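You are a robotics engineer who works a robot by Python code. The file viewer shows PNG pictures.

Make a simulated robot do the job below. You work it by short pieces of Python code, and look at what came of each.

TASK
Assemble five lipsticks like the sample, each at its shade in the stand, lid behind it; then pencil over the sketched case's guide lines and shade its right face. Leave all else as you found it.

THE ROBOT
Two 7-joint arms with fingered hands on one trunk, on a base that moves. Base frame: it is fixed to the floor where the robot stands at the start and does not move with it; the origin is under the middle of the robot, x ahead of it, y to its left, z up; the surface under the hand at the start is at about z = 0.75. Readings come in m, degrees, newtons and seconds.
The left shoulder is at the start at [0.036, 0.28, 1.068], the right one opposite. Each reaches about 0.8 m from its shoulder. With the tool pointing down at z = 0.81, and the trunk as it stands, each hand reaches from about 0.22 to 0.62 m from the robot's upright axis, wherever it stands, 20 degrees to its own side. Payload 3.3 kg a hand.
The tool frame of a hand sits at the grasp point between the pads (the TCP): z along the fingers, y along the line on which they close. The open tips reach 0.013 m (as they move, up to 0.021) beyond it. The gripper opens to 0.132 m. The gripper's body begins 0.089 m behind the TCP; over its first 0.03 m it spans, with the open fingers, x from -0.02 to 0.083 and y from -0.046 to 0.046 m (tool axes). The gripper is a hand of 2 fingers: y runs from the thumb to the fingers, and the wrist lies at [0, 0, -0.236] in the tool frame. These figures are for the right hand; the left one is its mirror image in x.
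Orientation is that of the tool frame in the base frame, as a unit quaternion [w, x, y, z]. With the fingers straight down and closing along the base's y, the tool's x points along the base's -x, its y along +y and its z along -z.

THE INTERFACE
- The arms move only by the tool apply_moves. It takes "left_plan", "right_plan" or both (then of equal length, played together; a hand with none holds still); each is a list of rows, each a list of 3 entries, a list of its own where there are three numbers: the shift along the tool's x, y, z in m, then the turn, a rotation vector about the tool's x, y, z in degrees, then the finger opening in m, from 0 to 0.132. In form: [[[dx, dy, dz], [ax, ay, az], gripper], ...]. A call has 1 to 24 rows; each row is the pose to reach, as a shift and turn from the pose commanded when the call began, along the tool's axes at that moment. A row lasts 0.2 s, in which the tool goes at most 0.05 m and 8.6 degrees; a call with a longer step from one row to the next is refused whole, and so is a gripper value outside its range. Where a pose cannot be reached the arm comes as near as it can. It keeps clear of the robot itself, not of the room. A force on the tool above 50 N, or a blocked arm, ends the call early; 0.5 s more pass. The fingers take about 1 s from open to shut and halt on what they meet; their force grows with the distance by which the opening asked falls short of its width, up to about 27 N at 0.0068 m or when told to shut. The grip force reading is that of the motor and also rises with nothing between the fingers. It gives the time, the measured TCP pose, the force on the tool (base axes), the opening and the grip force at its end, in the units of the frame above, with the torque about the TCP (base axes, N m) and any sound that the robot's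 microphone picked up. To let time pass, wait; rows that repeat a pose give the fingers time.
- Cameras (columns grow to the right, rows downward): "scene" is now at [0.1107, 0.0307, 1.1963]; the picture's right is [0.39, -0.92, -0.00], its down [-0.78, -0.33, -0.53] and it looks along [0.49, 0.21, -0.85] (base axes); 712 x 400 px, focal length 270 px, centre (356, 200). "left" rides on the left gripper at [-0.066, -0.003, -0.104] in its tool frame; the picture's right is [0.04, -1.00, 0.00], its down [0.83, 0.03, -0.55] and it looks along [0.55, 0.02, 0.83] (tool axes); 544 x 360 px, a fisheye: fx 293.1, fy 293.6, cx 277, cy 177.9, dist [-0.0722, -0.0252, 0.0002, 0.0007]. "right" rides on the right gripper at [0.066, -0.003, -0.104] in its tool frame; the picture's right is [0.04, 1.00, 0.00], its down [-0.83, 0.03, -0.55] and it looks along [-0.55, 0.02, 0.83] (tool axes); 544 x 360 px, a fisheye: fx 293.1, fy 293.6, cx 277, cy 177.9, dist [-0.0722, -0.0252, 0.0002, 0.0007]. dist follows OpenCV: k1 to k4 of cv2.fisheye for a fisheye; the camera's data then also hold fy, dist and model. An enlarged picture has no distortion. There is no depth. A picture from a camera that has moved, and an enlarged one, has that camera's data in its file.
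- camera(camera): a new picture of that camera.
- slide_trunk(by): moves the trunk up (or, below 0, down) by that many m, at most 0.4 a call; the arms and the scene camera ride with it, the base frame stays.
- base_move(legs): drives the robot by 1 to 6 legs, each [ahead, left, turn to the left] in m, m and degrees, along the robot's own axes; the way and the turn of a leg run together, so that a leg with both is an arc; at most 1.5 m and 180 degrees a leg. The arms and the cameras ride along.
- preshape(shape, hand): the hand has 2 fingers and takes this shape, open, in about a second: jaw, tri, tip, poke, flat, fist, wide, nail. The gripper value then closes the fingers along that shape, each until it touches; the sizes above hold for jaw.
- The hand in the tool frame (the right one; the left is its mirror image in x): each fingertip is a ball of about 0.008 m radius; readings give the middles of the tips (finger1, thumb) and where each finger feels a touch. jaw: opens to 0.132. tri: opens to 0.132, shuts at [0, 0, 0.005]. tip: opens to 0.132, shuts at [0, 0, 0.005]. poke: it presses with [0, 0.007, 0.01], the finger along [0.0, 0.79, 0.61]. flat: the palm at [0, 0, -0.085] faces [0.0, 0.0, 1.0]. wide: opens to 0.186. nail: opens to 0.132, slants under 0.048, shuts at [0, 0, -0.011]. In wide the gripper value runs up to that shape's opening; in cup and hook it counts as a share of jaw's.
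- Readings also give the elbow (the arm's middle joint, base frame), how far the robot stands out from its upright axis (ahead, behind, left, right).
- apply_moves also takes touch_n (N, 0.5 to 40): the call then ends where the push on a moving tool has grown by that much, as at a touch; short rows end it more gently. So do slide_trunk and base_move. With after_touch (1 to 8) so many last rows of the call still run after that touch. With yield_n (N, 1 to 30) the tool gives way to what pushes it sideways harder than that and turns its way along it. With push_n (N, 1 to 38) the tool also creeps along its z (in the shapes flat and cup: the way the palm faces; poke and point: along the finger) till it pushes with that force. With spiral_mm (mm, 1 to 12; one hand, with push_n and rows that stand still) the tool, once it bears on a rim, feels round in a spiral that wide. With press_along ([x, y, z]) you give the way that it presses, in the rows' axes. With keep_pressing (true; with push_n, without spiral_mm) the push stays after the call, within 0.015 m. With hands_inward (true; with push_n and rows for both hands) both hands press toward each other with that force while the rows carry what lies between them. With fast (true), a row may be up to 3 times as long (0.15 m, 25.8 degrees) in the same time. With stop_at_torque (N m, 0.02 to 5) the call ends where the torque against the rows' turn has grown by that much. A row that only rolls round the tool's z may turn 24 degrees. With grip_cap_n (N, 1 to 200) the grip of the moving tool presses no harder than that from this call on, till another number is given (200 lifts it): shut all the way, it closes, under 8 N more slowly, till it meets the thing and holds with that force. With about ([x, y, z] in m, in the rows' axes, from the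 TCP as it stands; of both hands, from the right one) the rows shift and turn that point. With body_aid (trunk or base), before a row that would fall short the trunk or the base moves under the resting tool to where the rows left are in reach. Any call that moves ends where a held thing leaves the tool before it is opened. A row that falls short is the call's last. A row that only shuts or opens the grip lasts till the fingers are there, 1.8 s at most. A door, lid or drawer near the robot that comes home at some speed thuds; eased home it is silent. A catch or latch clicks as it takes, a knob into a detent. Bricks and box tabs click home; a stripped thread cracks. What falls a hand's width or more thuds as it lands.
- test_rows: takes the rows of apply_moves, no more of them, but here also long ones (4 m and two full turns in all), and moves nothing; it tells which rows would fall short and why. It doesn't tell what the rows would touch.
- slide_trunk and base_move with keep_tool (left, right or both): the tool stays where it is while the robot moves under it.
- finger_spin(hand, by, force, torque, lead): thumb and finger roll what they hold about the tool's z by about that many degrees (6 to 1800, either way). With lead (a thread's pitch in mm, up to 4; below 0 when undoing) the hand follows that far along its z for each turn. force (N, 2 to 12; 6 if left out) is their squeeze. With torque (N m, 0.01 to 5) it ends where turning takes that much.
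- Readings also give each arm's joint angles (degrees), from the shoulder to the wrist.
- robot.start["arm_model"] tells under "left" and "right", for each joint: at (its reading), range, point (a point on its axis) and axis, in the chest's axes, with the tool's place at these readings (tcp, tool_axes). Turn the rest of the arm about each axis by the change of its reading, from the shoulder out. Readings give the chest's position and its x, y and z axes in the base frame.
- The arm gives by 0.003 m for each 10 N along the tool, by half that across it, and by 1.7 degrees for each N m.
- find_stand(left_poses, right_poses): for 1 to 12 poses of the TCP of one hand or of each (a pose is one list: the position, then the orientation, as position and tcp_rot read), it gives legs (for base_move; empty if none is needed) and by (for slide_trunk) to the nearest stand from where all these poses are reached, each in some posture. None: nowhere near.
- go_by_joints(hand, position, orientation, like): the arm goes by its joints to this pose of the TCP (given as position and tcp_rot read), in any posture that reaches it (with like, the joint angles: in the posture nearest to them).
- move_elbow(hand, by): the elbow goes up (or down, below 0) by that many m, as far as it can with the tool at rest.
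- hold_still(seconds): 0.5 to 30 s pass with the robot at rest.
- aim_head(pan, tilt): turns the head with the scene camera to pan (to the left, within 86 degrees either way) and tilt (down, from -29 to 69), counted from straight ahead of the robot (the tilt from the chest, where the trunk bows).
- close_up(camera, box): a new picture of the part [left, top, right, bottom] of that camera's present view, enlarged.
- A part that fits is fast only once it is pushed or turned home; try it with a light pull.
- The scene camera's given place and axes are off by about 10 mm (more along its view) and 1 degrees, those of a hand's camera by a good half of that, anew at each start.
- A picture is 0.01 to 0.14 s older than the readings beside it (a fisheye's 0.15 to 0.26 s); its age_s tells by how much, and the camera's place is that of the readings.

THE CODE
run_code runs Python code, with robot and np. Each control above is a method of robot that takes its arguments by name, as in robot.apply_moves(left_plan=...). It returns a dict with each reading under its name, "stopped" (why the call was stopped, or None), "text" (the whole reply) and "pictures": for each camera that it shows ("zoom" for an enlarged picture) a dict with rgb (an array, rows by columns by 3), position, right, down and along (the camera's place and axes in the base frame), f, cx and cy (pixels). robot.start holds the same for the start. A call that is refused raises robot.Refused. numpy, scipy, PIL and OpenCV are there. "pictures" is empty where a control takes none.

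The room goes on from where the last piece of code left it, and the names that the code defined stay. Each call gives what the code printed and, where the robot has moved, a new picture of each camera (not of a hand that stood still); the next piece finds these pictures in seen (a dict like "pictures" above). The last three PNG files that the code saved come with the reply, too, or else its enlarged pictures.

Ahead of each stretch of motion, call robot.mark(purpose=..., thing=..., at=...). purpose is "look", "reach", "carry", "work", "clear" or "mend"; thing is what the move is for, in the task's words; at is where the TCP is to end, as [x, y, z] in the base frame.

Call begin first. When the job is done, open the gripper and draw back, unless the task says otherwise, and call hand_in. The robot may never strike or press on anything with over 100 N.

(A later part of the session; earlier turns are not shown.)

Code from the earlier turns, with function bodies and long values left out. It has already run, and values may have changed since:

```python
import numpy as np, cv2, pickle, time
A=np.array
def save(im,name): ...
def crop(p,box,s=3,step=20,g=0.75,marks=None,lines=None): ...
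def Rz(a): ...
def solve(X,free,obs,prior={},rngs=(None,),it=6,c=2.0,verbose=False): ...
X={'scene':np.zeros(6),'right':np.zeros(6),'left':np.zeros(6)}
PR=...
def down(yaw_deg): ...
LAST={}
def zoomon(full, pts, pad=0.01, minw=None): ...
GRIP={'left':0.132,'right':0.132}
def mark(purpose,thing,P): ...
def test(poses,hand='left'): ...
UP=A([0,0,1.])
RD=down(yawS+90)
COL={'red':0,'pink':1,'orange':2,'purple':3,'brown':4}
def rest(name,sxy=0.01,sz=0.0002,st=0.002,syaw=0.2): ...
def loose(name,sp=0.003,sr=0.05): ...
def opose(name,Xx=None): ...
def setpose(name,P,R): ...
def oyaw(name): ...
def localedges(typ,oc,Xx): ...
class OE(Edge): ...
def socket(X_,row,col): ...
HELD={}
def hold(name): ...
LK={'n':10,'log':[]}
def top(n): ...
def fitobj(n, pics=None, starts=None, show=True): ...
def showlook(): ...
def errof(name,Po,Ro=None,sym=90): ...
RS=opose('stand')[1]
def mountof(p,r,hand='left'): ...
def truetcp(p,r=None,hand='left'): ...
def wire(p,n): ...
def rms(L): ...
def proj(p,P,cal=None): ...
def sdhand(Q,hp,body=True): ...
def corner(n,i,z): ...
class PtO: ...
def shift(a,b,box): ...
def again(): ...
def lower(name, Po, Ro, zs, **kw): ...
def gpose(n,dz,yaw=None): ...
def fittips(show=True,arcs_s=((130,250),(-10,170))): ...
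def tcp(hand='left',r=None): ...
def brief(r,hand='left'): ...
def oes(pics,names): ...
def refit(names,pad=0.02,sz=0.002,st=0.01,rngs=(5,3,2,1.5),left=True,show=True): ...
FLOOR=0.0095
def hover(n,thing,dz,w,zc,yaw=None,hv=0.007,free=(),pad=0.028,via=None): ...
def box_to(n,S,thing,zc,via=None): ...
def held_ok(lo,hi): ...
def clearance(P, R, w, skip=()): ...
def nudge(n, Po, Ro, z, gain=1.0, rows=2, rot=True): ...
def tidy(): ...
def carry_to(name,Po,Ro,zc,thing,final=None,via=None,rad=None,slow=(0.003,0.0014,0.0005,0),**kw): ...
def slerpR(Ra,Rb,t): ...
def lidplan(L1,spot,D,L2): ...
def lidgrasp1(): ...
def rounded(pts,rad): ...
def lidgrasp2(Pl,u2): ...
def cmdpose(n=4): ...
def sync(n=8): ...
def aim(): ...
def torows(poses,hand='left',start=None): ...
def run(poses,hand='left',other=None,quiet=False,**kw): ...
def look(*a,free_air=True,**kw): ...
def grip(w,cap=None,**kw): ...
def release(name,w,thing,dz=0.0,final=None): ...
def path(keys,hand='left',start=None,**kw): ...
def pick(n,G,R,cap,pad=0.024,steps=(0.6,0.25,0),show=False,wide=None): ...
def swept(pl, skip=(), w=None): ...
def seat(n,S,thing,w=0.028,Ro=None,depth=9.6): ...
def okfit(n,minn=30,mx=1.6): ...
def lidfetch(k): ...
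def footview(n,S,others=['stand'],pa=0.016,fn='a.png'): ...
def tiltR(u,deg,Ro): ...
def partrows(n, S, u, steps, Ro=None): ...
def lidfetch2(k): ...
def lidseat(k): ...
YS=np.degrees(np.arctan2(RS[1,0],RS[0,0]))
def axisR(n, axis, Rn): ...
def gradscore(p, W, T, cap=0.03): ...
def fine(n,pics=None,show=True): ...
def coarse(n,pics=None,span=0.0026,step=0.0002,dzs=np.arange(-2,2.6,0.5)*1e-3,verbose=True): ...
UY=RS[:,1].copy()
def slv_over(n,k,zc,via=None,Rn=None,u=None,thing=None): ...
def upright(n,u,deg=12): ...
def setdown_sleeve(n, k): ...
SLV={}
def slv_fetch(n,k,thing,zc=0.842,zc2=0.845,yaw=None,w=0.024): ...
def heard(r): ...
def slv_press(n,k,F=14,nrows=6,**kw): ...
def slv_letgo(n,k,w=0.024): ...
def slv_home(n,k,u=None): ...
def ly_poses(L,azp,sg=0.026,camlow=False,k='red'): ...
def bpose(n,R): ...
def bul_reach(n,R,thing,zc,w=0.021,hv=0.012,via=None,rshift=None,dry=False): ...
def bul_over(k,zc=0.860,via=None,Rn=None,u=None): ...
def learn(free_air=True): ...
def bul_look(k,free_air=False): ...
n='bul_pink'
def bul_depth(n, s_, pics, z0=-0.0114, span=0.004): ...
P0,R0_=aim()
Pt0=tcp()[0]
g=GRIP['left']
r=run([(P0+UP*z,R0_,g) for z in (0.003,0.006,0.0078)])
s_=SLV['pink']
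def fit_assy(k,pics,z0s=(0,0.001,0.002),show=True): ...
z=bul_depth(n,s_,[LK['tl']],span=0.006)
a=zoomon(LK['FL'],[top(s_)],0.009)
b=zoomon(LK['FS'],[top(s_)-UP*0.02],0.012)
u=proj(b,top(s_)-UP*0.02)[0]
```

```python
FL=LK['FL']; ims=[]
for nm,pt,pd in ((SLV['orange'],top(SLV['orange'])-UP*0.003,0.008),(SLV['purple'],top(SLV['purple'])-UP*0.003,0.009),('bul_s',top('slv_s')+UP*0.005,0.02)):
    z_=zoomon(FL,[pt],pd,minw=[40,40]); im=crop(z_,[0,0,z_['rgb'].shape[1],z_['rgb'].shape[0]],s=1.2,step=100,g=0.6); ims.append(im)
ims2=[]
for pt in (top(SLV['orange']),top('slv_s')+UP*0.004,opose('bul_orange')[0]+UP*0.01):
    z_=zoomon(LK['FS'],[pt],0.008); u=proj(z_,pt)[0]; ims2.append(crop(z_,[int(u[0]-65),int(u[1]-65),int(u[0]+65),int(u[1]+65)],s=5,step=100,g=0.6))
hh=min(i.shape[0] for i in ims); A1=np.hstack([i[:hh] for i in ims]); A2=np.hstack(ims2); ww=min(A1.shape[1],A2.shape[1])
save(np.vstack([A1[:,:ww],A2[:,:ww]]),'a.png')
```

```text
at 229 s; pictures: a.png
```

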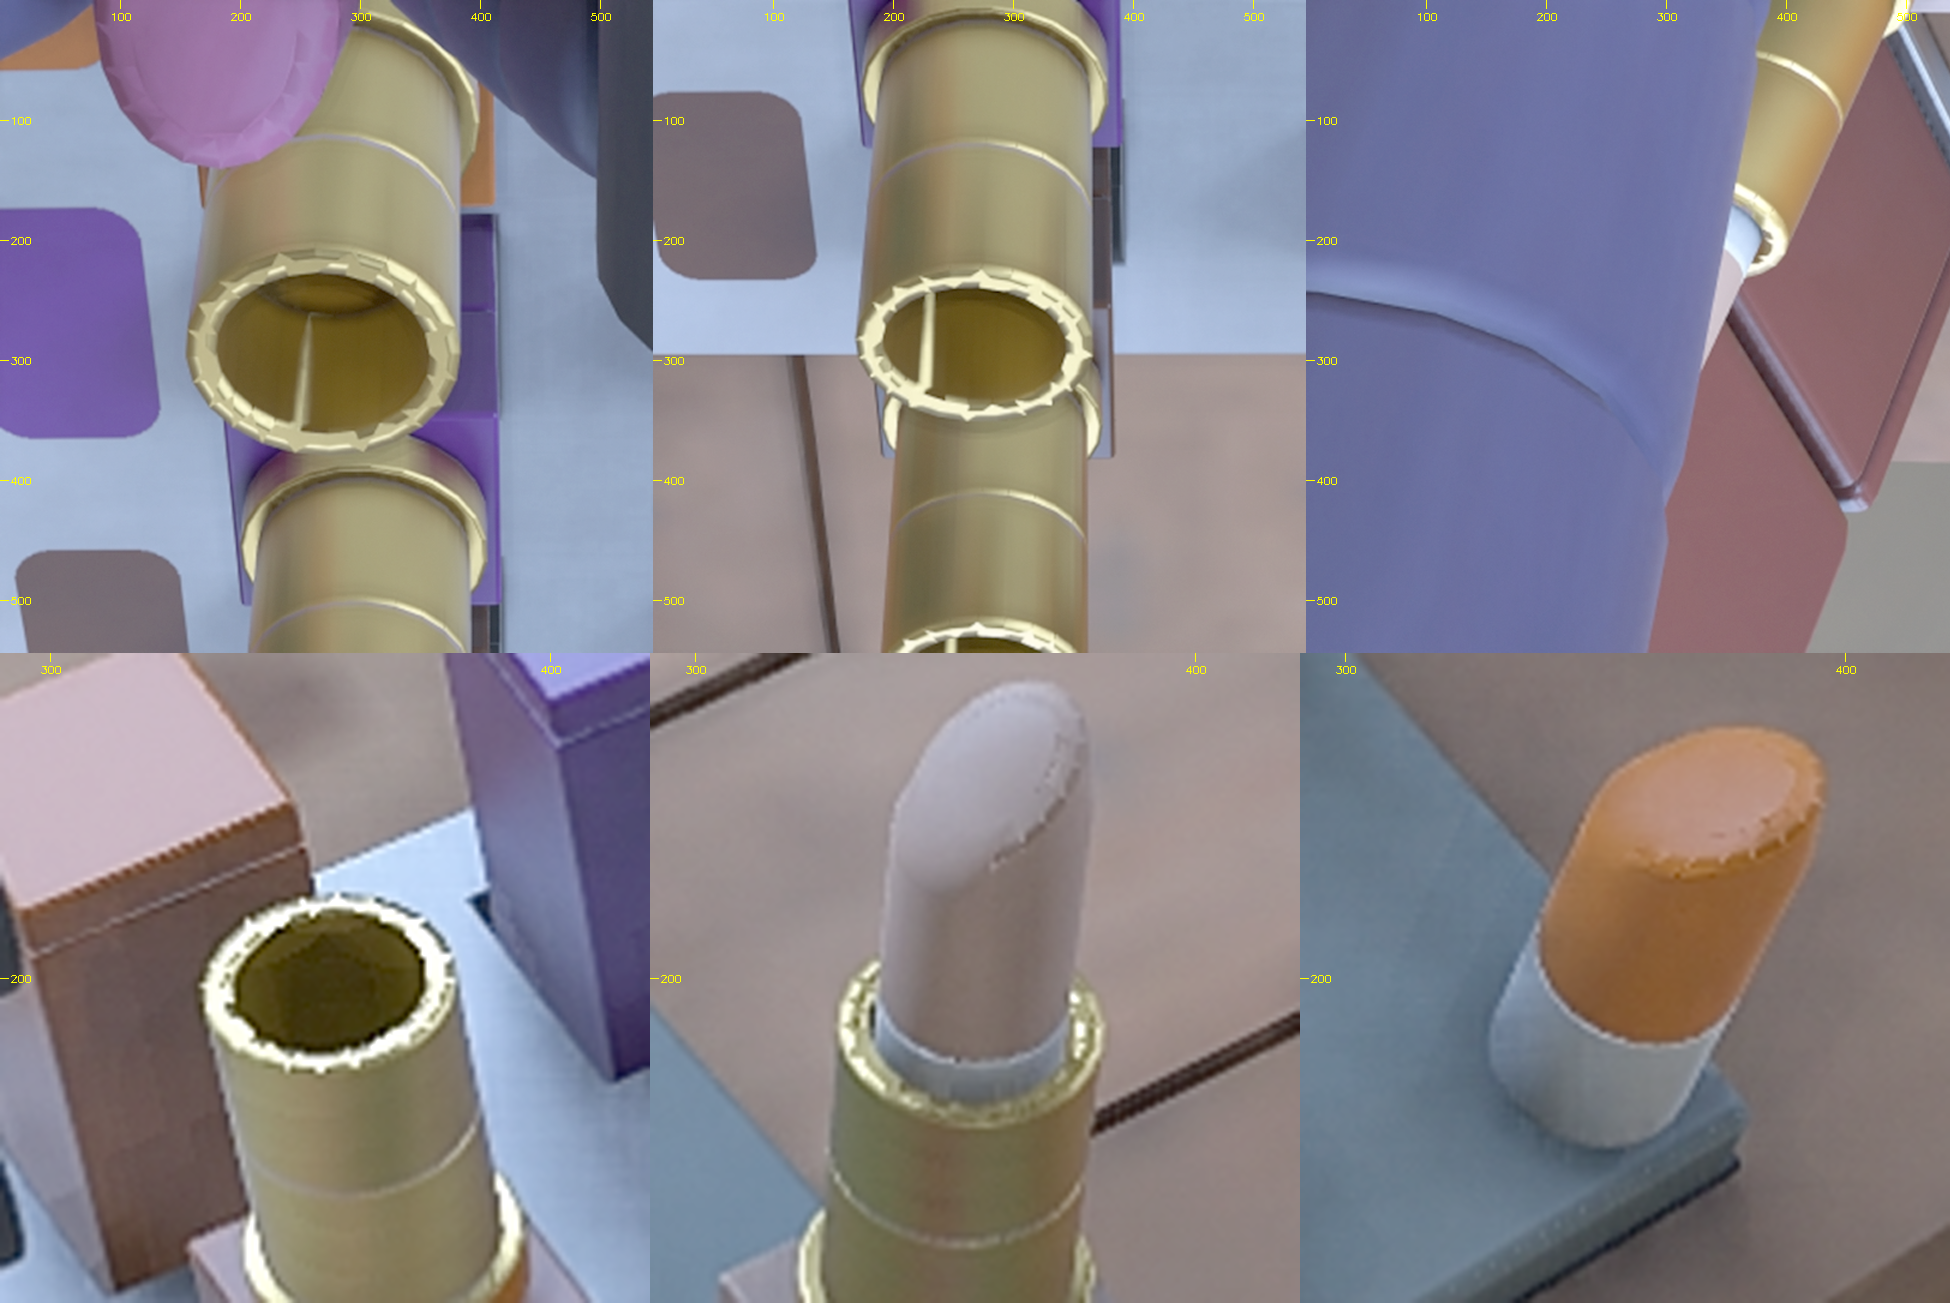

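```python
z_=zoomon(LK['FS'],[top('slv_s')],0.008); z_['hp']=None; print('sample depth',bul_depth('bul_s','slv_s',[z_])*1000)
n='bul_pink'; P0,R0_=aim(); g=GRIP['left']; M=top(SLV['pink'])
C=A([M[0],M[1],0]); d=(tcp()[0]+tcp()[1]@A([0.0006,0.0001,0.01]))-M; d[2]=0; print('off',d*1000)
P1=P0-d*0.7-UP*0.003
def turnrows(P,R,angs,C,g):
    out=[]
    for a_ in angs:
        Q=Rz(np.radians(-a_)); c=A([C[0],C[1],P[2]]); out.append((c+Q@(P-c),Q@R,g))
    return out
Rv=axisR(n,UP,R0_)@HELD[n][1].T
rows=[(P1,R0_,g),(P1,R0_,g)]+turnrows(P1,R0_,[6,14,22.5,31,39.5,48,56.5,65,73.5,82,90,95],C,g)
print(swept([(p+UP*0.0,r_,0.009) for p,r_,_ in rows],skip=[SLV['pink']]), test(rows).split('left fing')[0])
mark('work','turn the pink bullet home',P1)
r=run(rows,push_n=4,grip_cap_n=6); print(heard(r),LAST['left_ft_torque'],LAST['left_position'],LAST['left_touch'])
```

```text
sample depth -9.90000000000001
off [0.2437 0.7815 0.    ]
[('slv0', 'finger', 12.8, 12), ('case_pink', 'part', 15.1, 13), ('lid_pink', 'finger', 21.9, 2), ('case_orange', 'part', 27.9, 5), ('case_red', 'part', 28.0, 8), ('lid_pink', 'part', 28.6, 11)] every row is in reach

t 232.4 P [0.4863 0.0526 0.8309] F [-0.1, -0.3, 3.9] mean None w 0.0074 gf 5.7 touch 2 | stopped: None []
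[] [0.0, 0.01, 0.02] [0.4858, 0.0521, 0.8326] [[0.0012, 0.0067, 0.0053], [0.0005, -0.0046, 0.0056]]
at 232 s; pictures: scene, left, 1107_zoom.png
```

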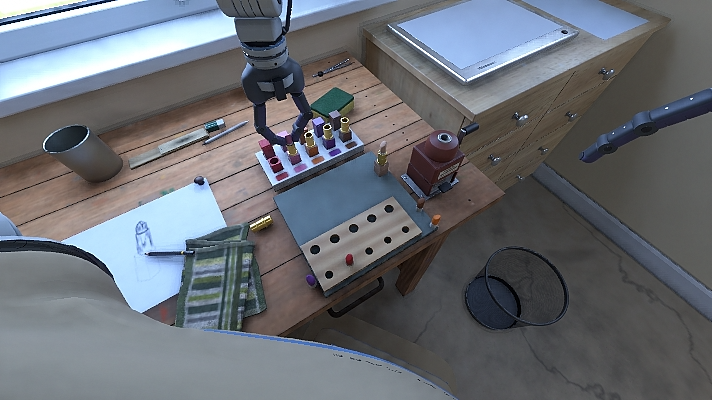

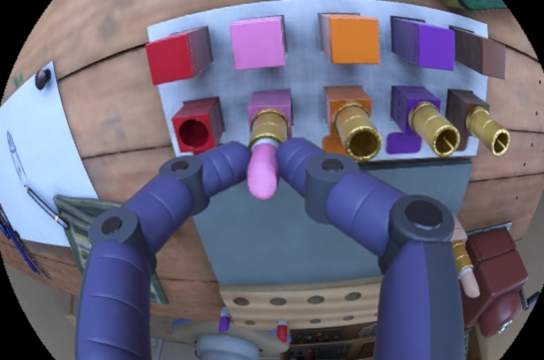

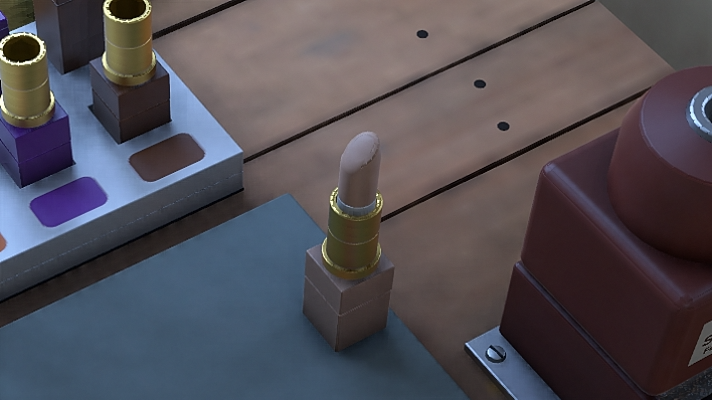

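```python
HELD.clear(); s_=SLV['pink']
look([top(n),opose('case_pink')[0]],free=[s_,'case_pink'],skip=[n],pad=0.010,show=False,rngs=(4,3,2,1.5),free_air=False)
fit_assy('pink',[LK['tl'],LK['ts']],z0s=(0,))
print('depth hand',bul_depth(n,s_,[LK['tl']])*1000,'scene',bul_depth(n,s_,[LK['ts']])*1000); hold(n); print(HELD[n][0]*1000)
a=zoomon(LK['FL'],[top(s_)],0.012); b=zoomon(LK['FS'],[top(s_)],0.012)
u=proj(b,top(s_))[0]
save(np.hstack([crop(a,[0,0,a['rgb'].shape[1],a['rgb'].shape[0]],s=1.5,step=50,g=0.7)[:800],crop(b,[int(u[0]-100),int(u[1]-90),int(u[0]+100),int(u[1]+110)],s=4,step=50,g=0.6)[:800]]),'a.png')
```

```text
look: miss mm [-0.2  -0.89  1.19] deg [0.05 0.36 0.02] fit ['935/0.41', '1187/0.25', '39/0.60', '600/0.32'] tcp [0.4861 0.0517 0.832 ] adj [ 1.9  0.1 -0.4  2.1 -2.5 -2.7]
   slvfar [484.95  52.14 780.03] axis deg [-0.18 -0.1 ] yaw 6.1 fit 36/1.47 55/0.43 sd [0.09 0.06 0.1 ] 
   case_pink [485.38  52.09 760.  ] axis deg [-0.27 -0.18] yaw 6.6 fit 36/0.86 34/0.39 sd [0.08 0.05 0.09] 
  true-cmd mm [-0.61 -1.4   0.61] deg [ 0.01 -0.06  0.12] bias [-0.4  -0.51 -0.58]
  z0 0.0 -> [ 0.26 -0.07  0.18] [-1.06  0.04] score 117.5
depth hand -11.200000000000008 scene -10.800000000000008
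[ 0.6872 -0.1636 24.1162]
at 233 s; pictures: scene, a.png
```

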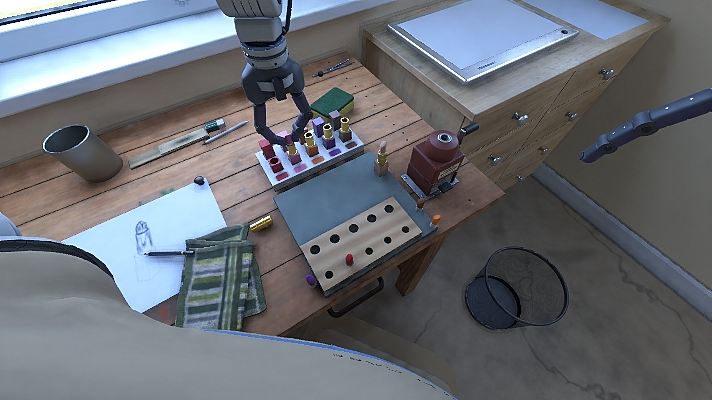

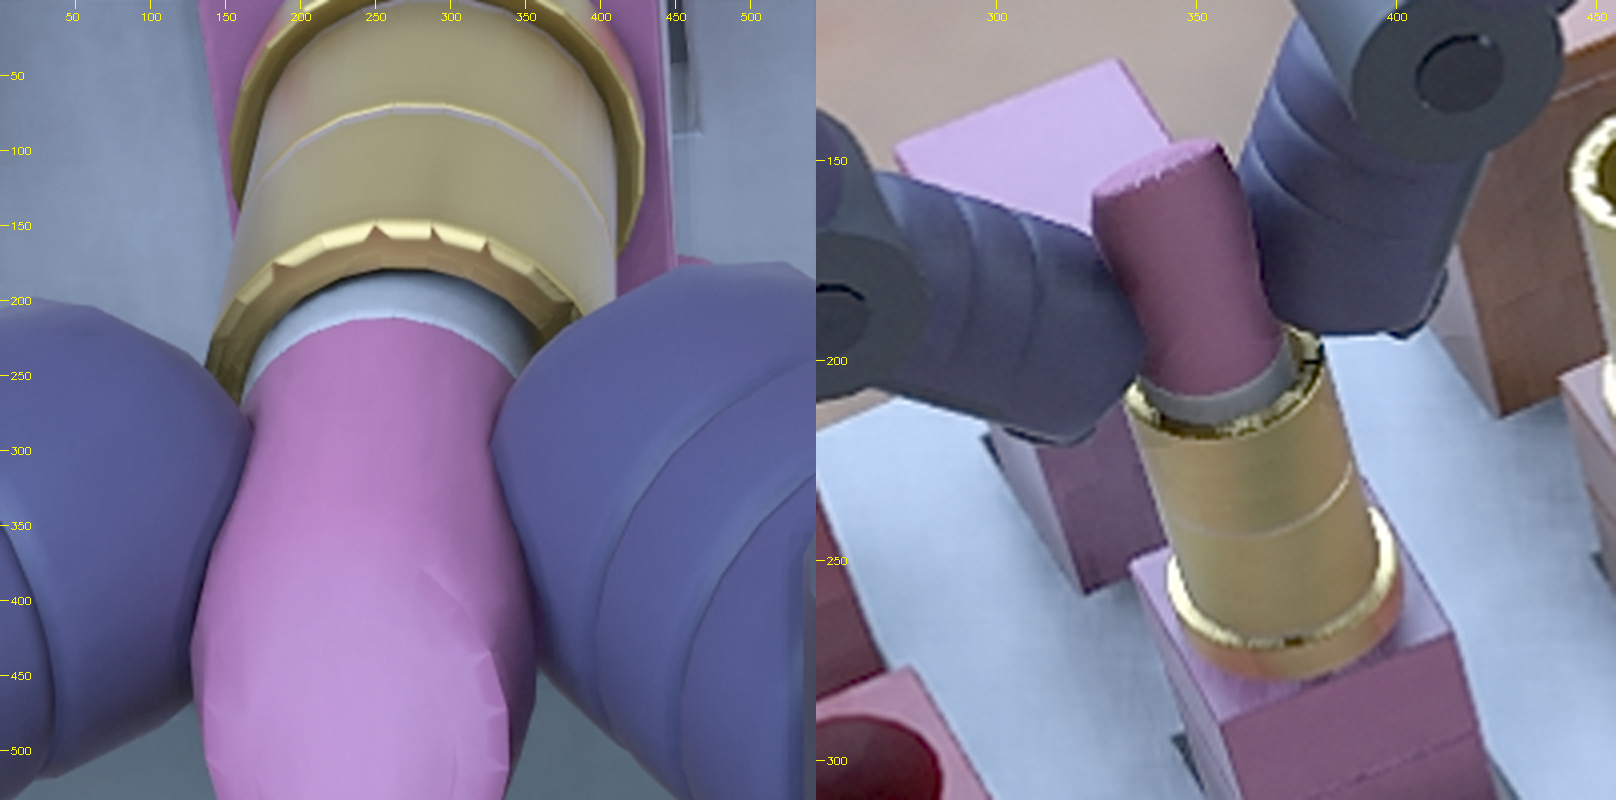

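```python
P0,R0_=aim(); Pt0=tcp()[0]; mark('work','light pull on the pink bullet',Pt0+UP*0.004)
g=GRIP['left']; r=run([(P0+UP*z,R0_,g) for z in (0.002,0.0045,0.0058)]); print(heard(r))
HELD.clear(); s_=SLV['pink']
look([top(n),opose('case_pink')[0]],skip=[n,s_,'case_pink'],pad=0.010,show=False,free_air=True)
fit_assy('pink',[LK['tl'],LK['ts']],z0s=(0,0.0015,0.003))
print('depth hand',bul_depth(n,s_,[LK['tl']],span=0.006)*1000,'scene',bul_depth(n,s_,[LK['ts']],span=0.006)*1000); hold(n); print(HELD[n][0]*1000)
def jointview(k,fn='a.png'):
    s_=SLV[k]; a=zoomon(LK['FL'],[top(s_)+UP*0.003],0.014); b=zoomon(LK['FS'],[top(s_)-UP*0.01],0.012); u=proj(b,top(s_)-UP*0.01)[0]
    save(np.hstack([crop(a,[0,0,a['rgb'].shape[1],a['rgb'].shape[0]],s=1.5,step=50,g=0.7)[:800],crop(b,[int(u[0]-100),int(u[1]-100),int(u[0]+100),int(u[1]+100)],s=4,step=50,g=0.6)[:800]]),fn)
jointview('pink')
```

```text
t 233.9 P [0.4863 0.0526 0.8367] F [-0.8, 0.3, 1.0] mean None w 0.0064 gf 6.3 touch 2 | stopped: None []
[]
look: miss mm [ 0.74 -0.55  0.14] deg [ 0.08  0.43 -0.04] fit ['969/0.42', '1197/0.26', '37/0.66', '620/0.31'] tcp [0.487  0.052  0.8368] adj [ 0.4  0.3  0.3  0.1 -0.7 -1.6]
  true-cmd mm [ 0.34 -1.06 -0.44] deg [0.04 0.01 0.06] bias [-0.18 -0.91 -0.56]
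  z0 0.0 -> [-0.1  -0.05  0.05] [-0.05  0.46] score 122.5
  z0 1.5 -> [ 0.44 -0.08  1.56] [-0.24  0.37] score 129.0
  z0 3.0 -> [ 0.45 -0.06  2.21] [0.04 0.31] score 120.5
depth hand -7.999999999999976 scene -8.499999999999979
[ 0.7269 -0.2263 25.1781]
at 234 s; pictures: scene, left, a.png
```

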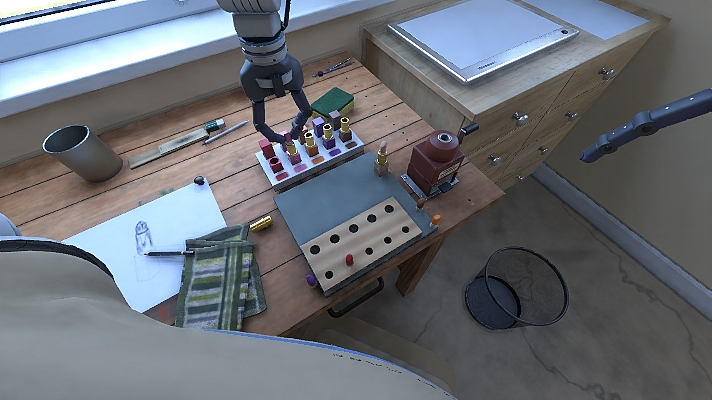

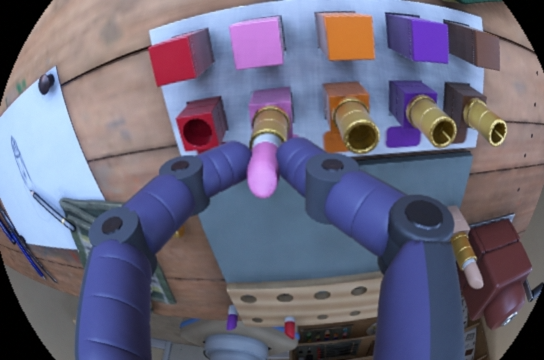

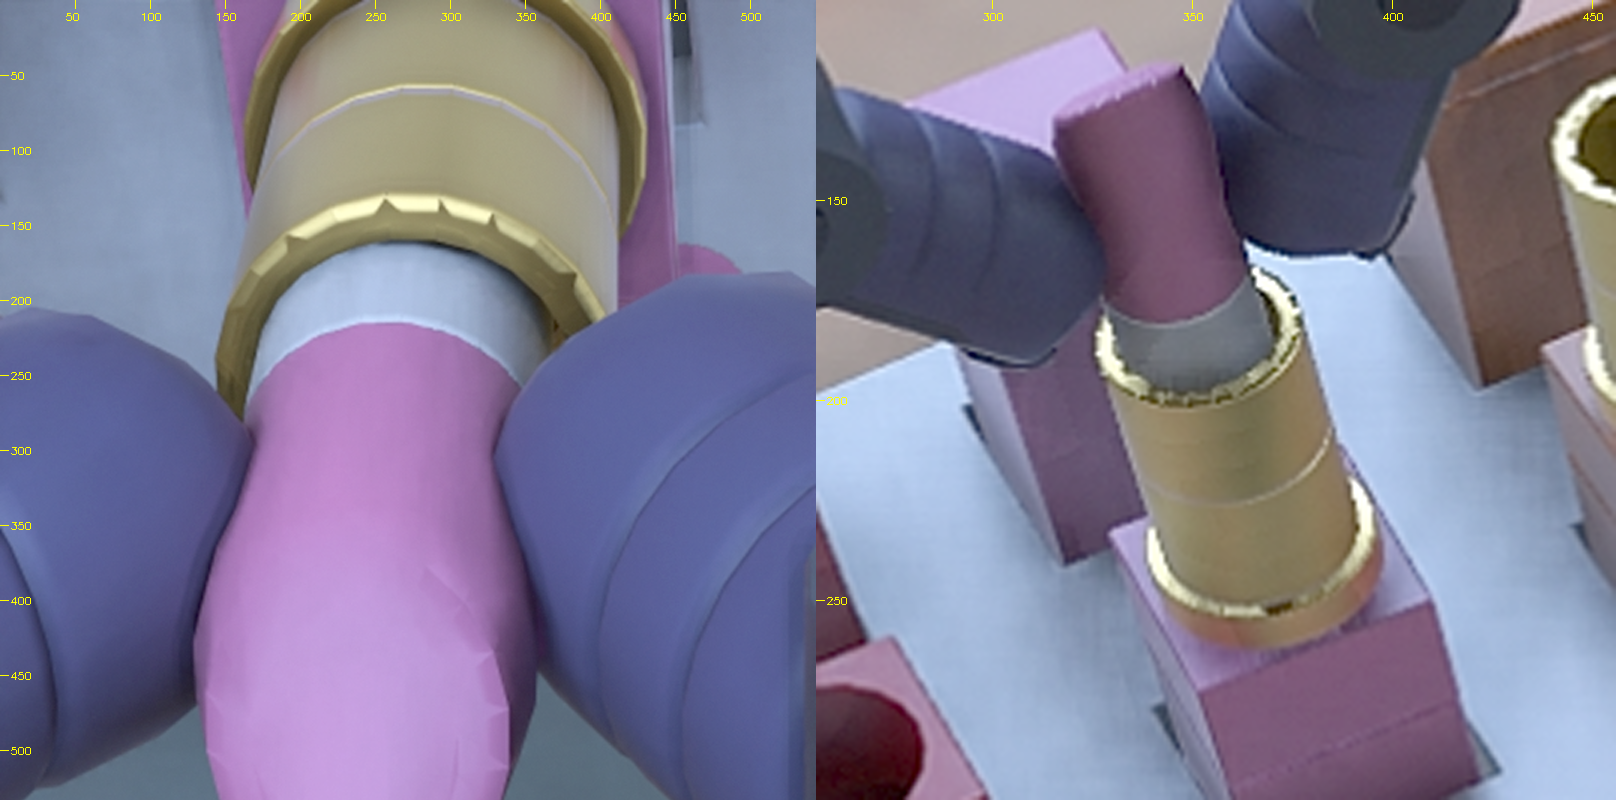

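```python
n='bul_pink'; P0,R0_=aim(); g=GRIP['left']; S0=socket(X,0,COL['pink'])
d=(tcp()[0]+tcp()[1]@A([0.0006,0.0,0.01]))-S0; d[2]=0; print('off',d*1000)
P1=P0-d*0.8-UP*0.004
rows=[(P1,R0_,g),(P1,R0_,g)]+turnrows(P1,R0_,[-8,-24,-42,-60,-77,-89,-95],S0,g)
mark('work','seat the pink bullet, slant as on the sample',P1)
r=run(rows,push_n=4); print(heard(r),LAST['left_ft_torque'],LAST['left_position'],LAST['left_touch'])
```

```text
off [0.527  0.1853 0.    ]
t 236.7 P [0.4859 0.0519 0.8304] F [-0.4, 0.5, 3.8] mean None w 0.0065 gf 6.0 touch 2 | stopped: None []
[] [0.01, 0.03, -0.02] [0.4876, 0.0513, 0.8318] [[0.0014, 0.0068, 0.0051], [0.0012, -0.0051, 0.0046]]
at 237 s; pictures: scene, left
```

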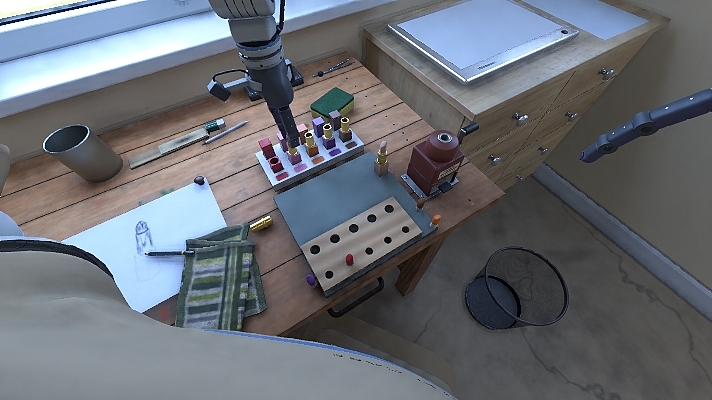

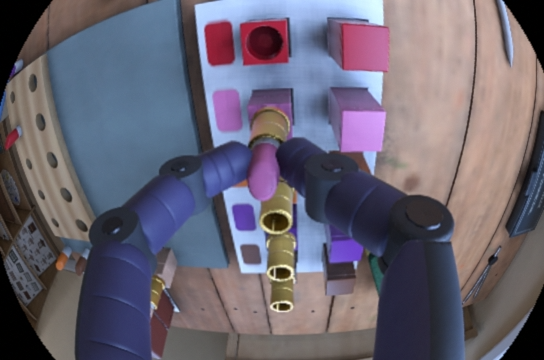

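```python
BUL={}
def bul_letgo(k,dz=0.0022,w=0.021):
    n='bul_'+k; P,R=aim(); mark('clear','%s bullet in its sleeve'%k,P+UP*dz); g=GRIP['left']
    run(([(P+UP*dz,R,g)] if dz else [])+[(P+UP*dz,R,w)]); HELD.clear(); Ps,Rs_=opose(SLV[k])
    Pc=opose('case_'+k)[0]; S0=socket(X,0,COL[k])-UP*FLOOR; Pc[2]=S0[2]; Rc=Rz(np.radians(oyaw('case_'+k)))
    setpose('case_'+k,Pc,Rc); setpose(SLV[k],Pc+UP*0.02,np.eye(3)); setpose(n,top(SLV[k])-UP*0.0108,np.eye(3))
    for m in (n,SLV[k],'case_'+k): rest(m)
    BUL[k]=True
bul_letgo('pink')
for L in (0,4,8,12,16):
    R=tiltR(-UY,L,RD); G,_=bpose('bul_purple',R)
    print(L,clearance(G,R,0.019,['bul_purple']),test([(G-R[:,2]*0.08,R,0.02),(G-R[:,2]*0.04,R,0.02),(G,R,0.02)]).split('left fingertips')[0][:300])
```

```text
t 237.7 P [0.4859 0.0519 0.8326] F [0.7, -0.2, 0.3] mean None w 0.0198 gf 0.1 touch 0 | stopped: None []
0 [('rack', 0.0), ('table', 13.1), ('bul_red', 53.3)] left hand would fall short: row 1, 2, 3 (row 1: joint 4 at its end (1 is at the shoulder); short by 0.075 m and 0.0 degrees; the last pose is in reach with the trunk moved by 0.1 m; with body_aid the robot looks for a place from which the rows are in reach)

4 [('rack', 0.0), ('table', 13.1), ('bul_red', 53.4)] left hand would fall short: row 1, 2, 3 (row 1: joint 1, 4 at its end (1 is at the shoulder); short by 0.022 m and 0.0 degrees; the last pose is in reach with the trunk moved by 0.05 m; with body_aid the robot looks for a place from which the rows are in reach)

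8 [('rack', 0.0), ('table', 13.1), ('bul_red', 53.4)] every row is in reach

12 [('rack', 0.1), ('table', 13.1), ('bul_red', 53.4)] every row is in reach

16 [('rack', 0.1), ('table', 13.1), ('bul_red', 52.6)] every row is in reach
at 238 s; pictures: scene, left
```

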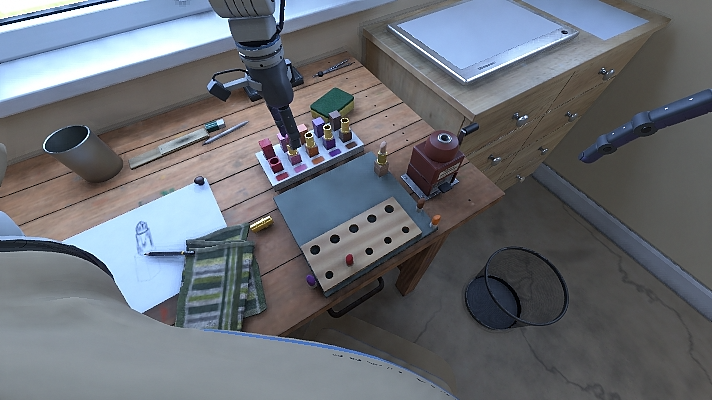

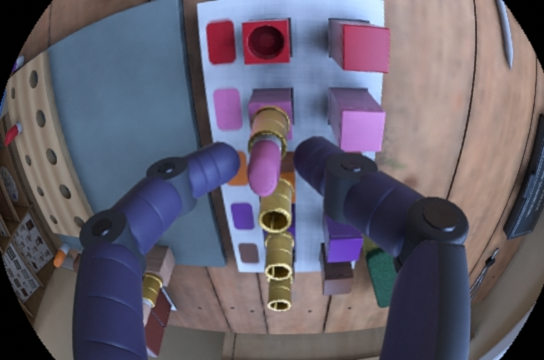

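```python
X['d_rack'][6]=0.0945; HB=0.024
RP=tiltR(-UY,11,RD)
G,R=bul_reach('bul_purple',RP,'purple bullet',0.872,w=0.020,hv=0.012)
print(clearance(G,R,0.02,['bul_purple']),LAST['left_joint angles'])
```

```text
[('bul_purple', 'finger', 3.2, 31), ('bul_pink', 'finger', 3.7, 0), ('slvfar', 'finger', 7.6, 0), ('rack', 'finger', 12.1, 31), ('lid_pink', 'finger', 20.8, 0), ('table', 'finger', 26.9, 31)]
13 every row is in reach

t 240.9 P [0.2323 0.0892 0.7898] F [-0.2, 0.3, 0.5] mean None w 0.0196 gf 0.1 touch 0 | stopped: None []
look: miss mm [-1.1   0.17  1.47] deg [ 0.18 -0.3  -0.13] fit ['167/0.32', '507/0.27', '6/0.24', '48/0.13'] tcp [0.2312 0.0894 0.7913] adj [-2.  -1.1 -0.3  2.7 -1.7 -0. ]
   bul_purple [231.96  92.1  749.52] axis deg [-0.02  0.08] yaw -9.1 fit 51/1.32 17/0.85 sd [0.07 0.1  0.43] 
  true-cmd mm [-1.28 -0.74  0.91] deg [ 0.19 -0.46 -0.06] bias [-0.91 -0.78  0.14]
  to go [ 0.77 -0.93 13.77]
[('rack', 3.8), ('table', 14.7), ('bul_red', 53.5)] [124.0, 6.9, -108.5, 140.1, -57.9, 19.1, 94.6]
at 241 s; pictures: scene, left, look0.png
```

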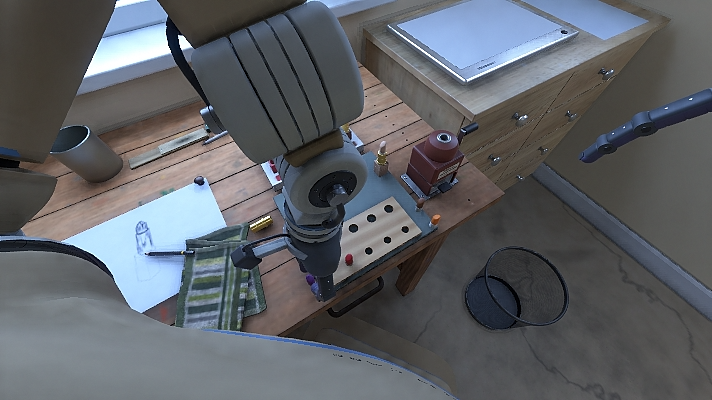

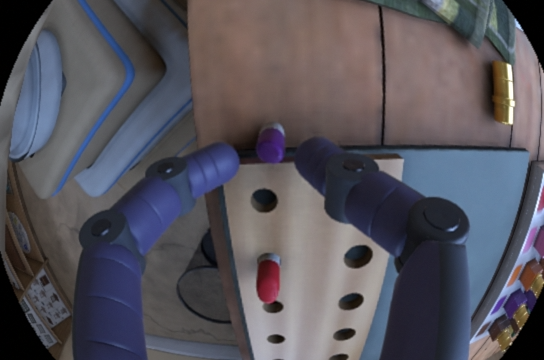

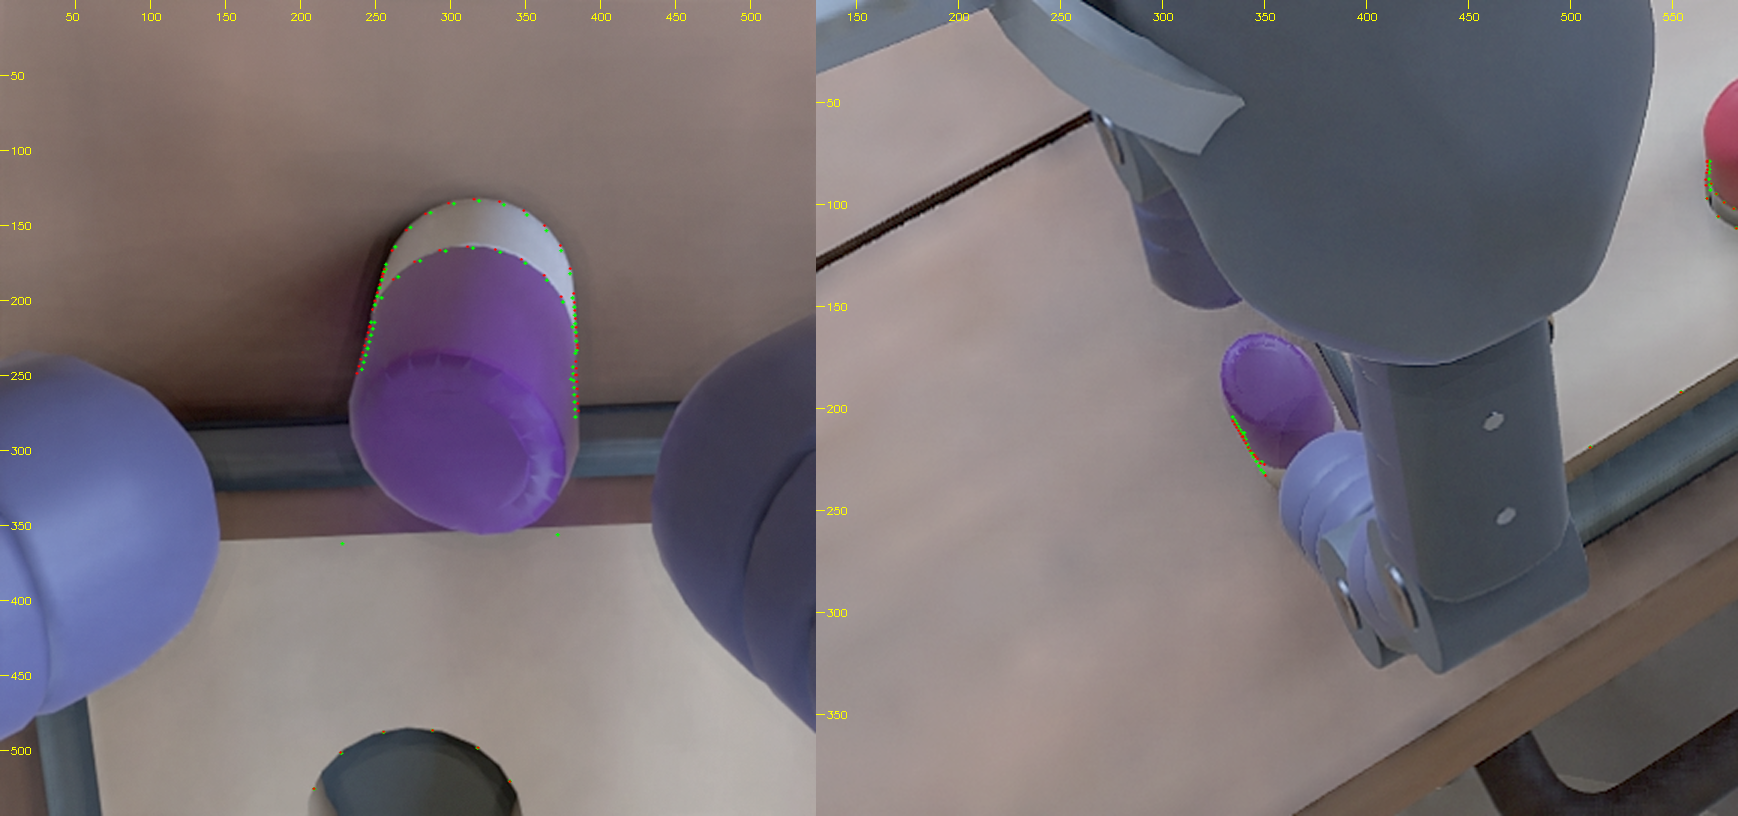

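```python
def hullpts(P,R,ph,h0=0.0322,k_=0.75,r0=0.0051):
    t=np.linspace(0,2*np.pi,48,endpoint=False); c_,s__=np.cos(t),np.sin(t); top_=h0+k_*r0*np.cos(t-ph)
    L=np.vstack([np.stack([0.0058*c_,0.0058*s__,0*t+0.0137],1),np.stack([0.00575*c_,0.00575*s__,top_-0.0045],1),np.stack([(r0+0.0003)*c_,(r0+0.0003)*s__,top_-0.0015],1),np.stack([(r0-0.0005)*c_,(r0-0.0005)*s__,top_],1)])
    return P+L@R.T
def slantfit(n,pics,show=True):
    P,R=opose(n); R=np.eye(3) if R[2,2]>0.999 else R; res=[]; masks=[]
    for p in pics:
        im=p['rgb'].astype(float); u=proj(p,P+R[:,2]*0.026)[0].astype(int); c0=im[u[1]-3:u[1]+4,u[0]-3:u[0]+4].mean((0,1)); ch=im/(im.sum(2,keepdims=True)+1); c0=c0/c0.sum()
        masks.append(np.clip(1.5-np.linalg.norm(ch-c0,axis=2)/0.05,0,1))
    def sc(ph,h0,k_,draw=False):
        tot=0; ims=[]
        for p,m in zip(pics,masks):
            H=cv2.convexHull(((proj(p,hullpts(P,R,ph,h0,k_))-0.5)*8).astype(np.int32)); mm=np.zeros(m.shape,np.uint8); cv2.fillConvexPoly(mm,H,255,cv2.LINE_AA,3)
            sc_=(np.linalg.norm(proj(p,P+R[:,0]*0.001)-proj(p,P))+np.linalg.norm(proj(p,P+R[:,1]*0.001)-proj(p,P)))/2
            tot+=((2*m-1)*mm/255).sum()/sc_**2
            if draw:
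                im=np.ascontiguousarray(p['rgb']).copy(); cv2.polylines(im,[H],True,(0,255,0),1,cv2.LINE_AA,3); u=proj(p,P+R[:,2]*0.024)[0].astype(int); d=int(sc_*16)
                ims.append(cv2.resize(im[max(0,u[1]-d):u[1]+d,max(0,u[0]-d):u[0]+d],(500,500)))
        return ims if draw else tot
    for ph in np.radians(np.arange(-180,180,8)):
        for h0 in (0.0315,0.032,0.0325,0.033):
            for k_ in (0.6,0.8): res.append((sc(ph,h0,k_),ph,h0,k_))
    b=max(res); print(n,'tip az %.0f h0 %.1f k %.1f'%(np.degrees(b[1]),b[2]*1000,b[3]),[round(np.degrees(t[1])) for t in sorted(res)[::-1][:8]])
    if show: save(np.hstack(sc(*b[1:],draw=True)),'slant.png')
    return np.degrees(b[1])
azp=slantfit('bul_purple',[LK['tl'],LK['ts']])
HB=0.0228; G,R=bpose('bul_purple',RP)
pick('bul_purple',G,R,5,pad=0.018); print(LAST['left_touch']); showlook()
```

```text
bul_purple tip az 28 h0 31.5 k 0.6 [28, 28, 36, 36, 36, 20, 36, 44]
t 243.3 P [0.2319 0.0914 0.7765] F [-0.7, -0.3, 1.0] mean None w 0.0079 gf 5.3 touch 2 | stopped: None []
look: miss mm [-1.48 -0.32 -0.27] deg [-0.34 -0.09 -0.1 ] fit ['137/0.29', '489/0.30', '9/0.33', '48/0.13'] tcp [0.2304 0.0911 0.7762] adj [-1.8 -1.4 -0.3  0.7 -1.4 -0.4]
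   bul_purple [231.1   91.64 750.41] axis deg [-2.77  0.02] yaw -9.4 fit 24/0.35 13/0.19 sd [0.09 0.13 0.44] ('in hand', array([ 4.34, -0.77, 25.42]))
  true-cmd mm [-2.38 -1.1  -0.13] deg [-0.23 -0.43 -0.11] bias [-1.51 -0.95 -0.27]
[[0.0006, 0.0072, 0.0056], [0.0001, -0.0041, 0.0049]]
at 243 s; pictures: scene, left, slant.png, look1.png
```

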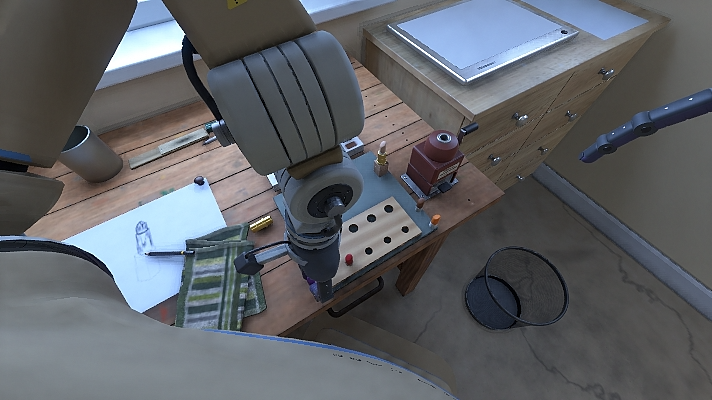

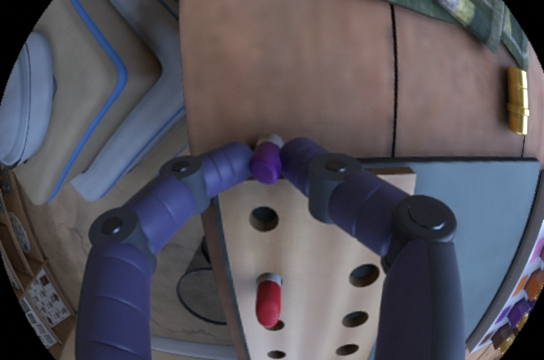

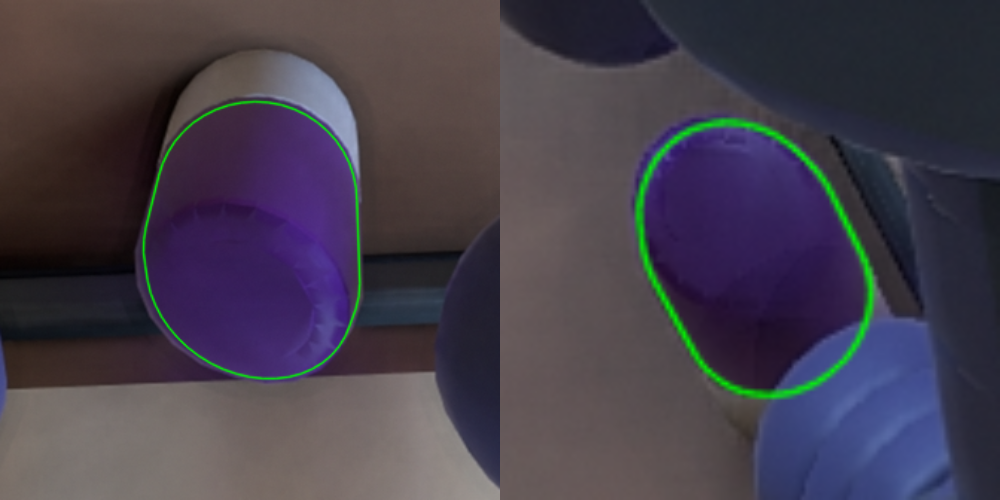

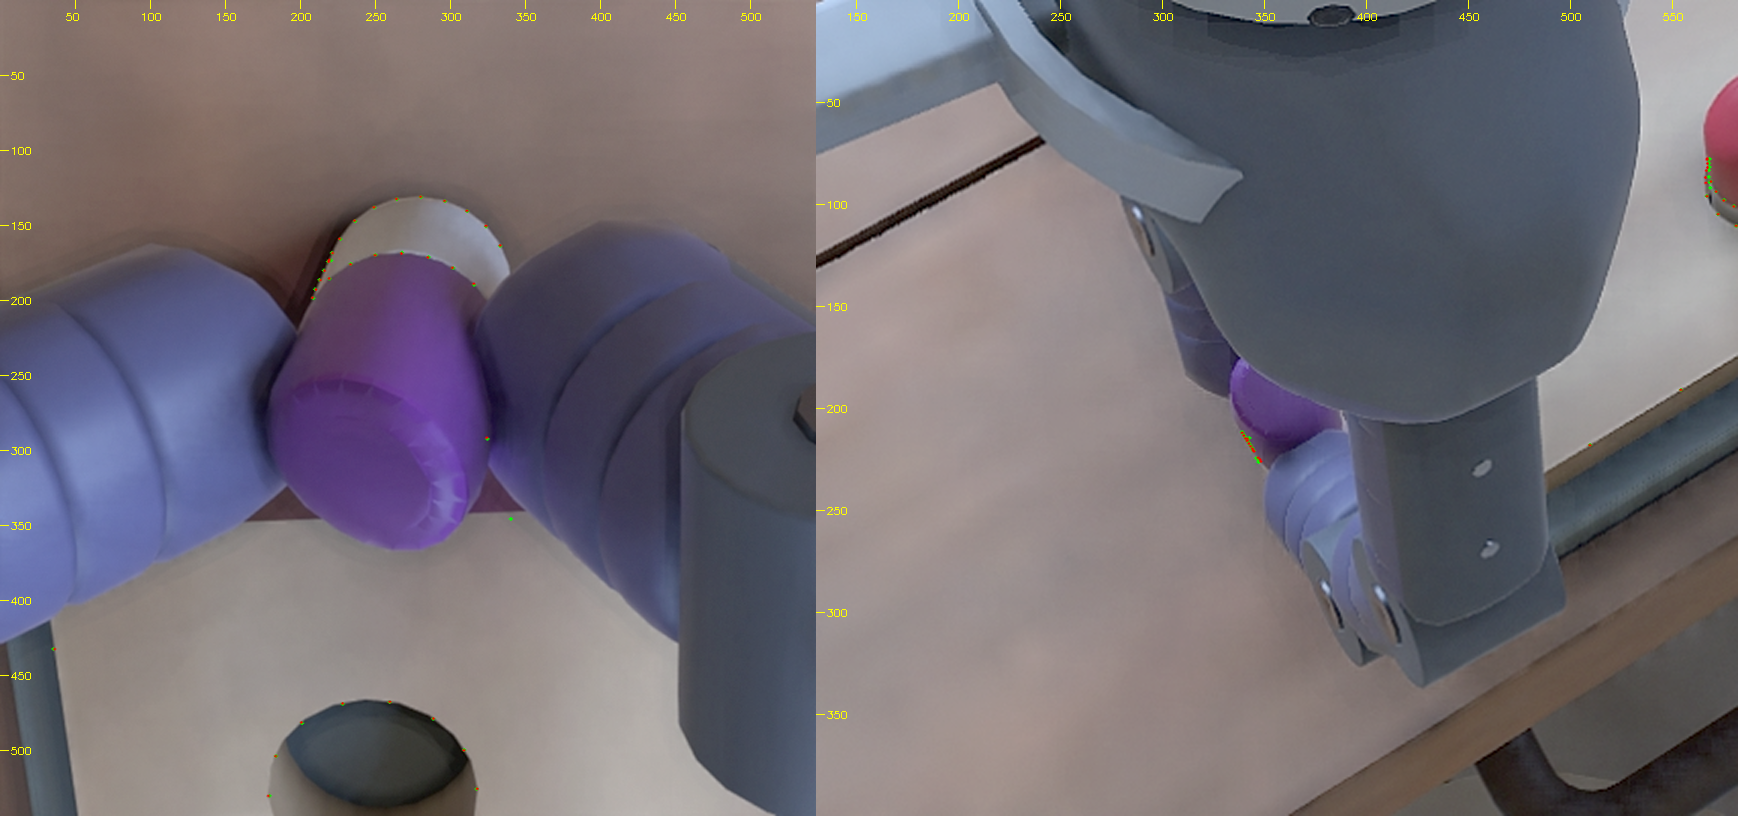

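```python
AB=11; U60=Rz(np.radians(60))@UY
M=bul_over('purple',zc=0.862,Rn=down(YS+150),u=U60); print(LAST['left_joint angles'],LAST["left joints allow a turn about the tool's z of"])
```

```text
[('table', 'part', 3.2, 0), ('slv1', 'part', 3.9, 40), ('slv0', 'finger', 24.4, 40), ('slv2', 'part', 25.3, 40), ('slv0', 'part', 26.9, 36), ('lid_purple', 'part', 30.2, 40)]
15 every row is in reach

t 246.6 P [ 0.4979 -0.0267  0.849 ] F [0.2, 0.1, -0.7] mean None w 0.0078 gf 5.4 touch 2 | stopped: None []
look: miss mm [ 1.14  0.13 -0.93] deg [ 0.45  0.4  -0.2 ] fit ['640/0.46', '1232/0.27', '52/0.59', '500/0.36'] tcp [ 0.499  -0.0266  0.8481] adj [-0.5 -2.4 -1.4  1.   2.6 -2.6]
   slv1 [500.03 -27.76 779.75] axis deg [ 0.02 -0.21] yaw -3.3 fit 48/0.89 65/0.33 sd [0.1  0.07 0.11] 
   bul_purple [502.85 -28.72 822.52] axis deg [-9.56  3.54] yaw 51.2 fit 22/0.36 33/0.27 sd [0.1  0.07 0.17] ('in hand', array([ 4.62, -0.45, 25.51]))
  true-cmd mm [-0.38 -0.82 -1.2 ] deg [ 0.37  0.01 -0.27] bias [-0.64 -0.83 -0.78]
  coarse dz 0.5 top [0.3 0.  0. ] foot [-0.2  0.1 -0. ] [np.float64(37.5), np.float64(38.4), np.float64(38.6), np.float64(38.6), np.float64(36.4)]
  fine bul_purple [502.81 -28.73 822.57] axis deg [-9.56  3.56] ['22/22 0.30', '32/32 0.24'] ('in hand', array([ 4.58, -0.43, 25.46]))
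  to go (stand axes) mm [-0.94  0.34  1.  ] tilt [-9.56  3.56] 
[125.8, 24.3, -124.4, 85.9, -68.7, 30.3, 82.6] [260.0, -90.0]
at 247 s; pictures: scene, left, look2.png
```

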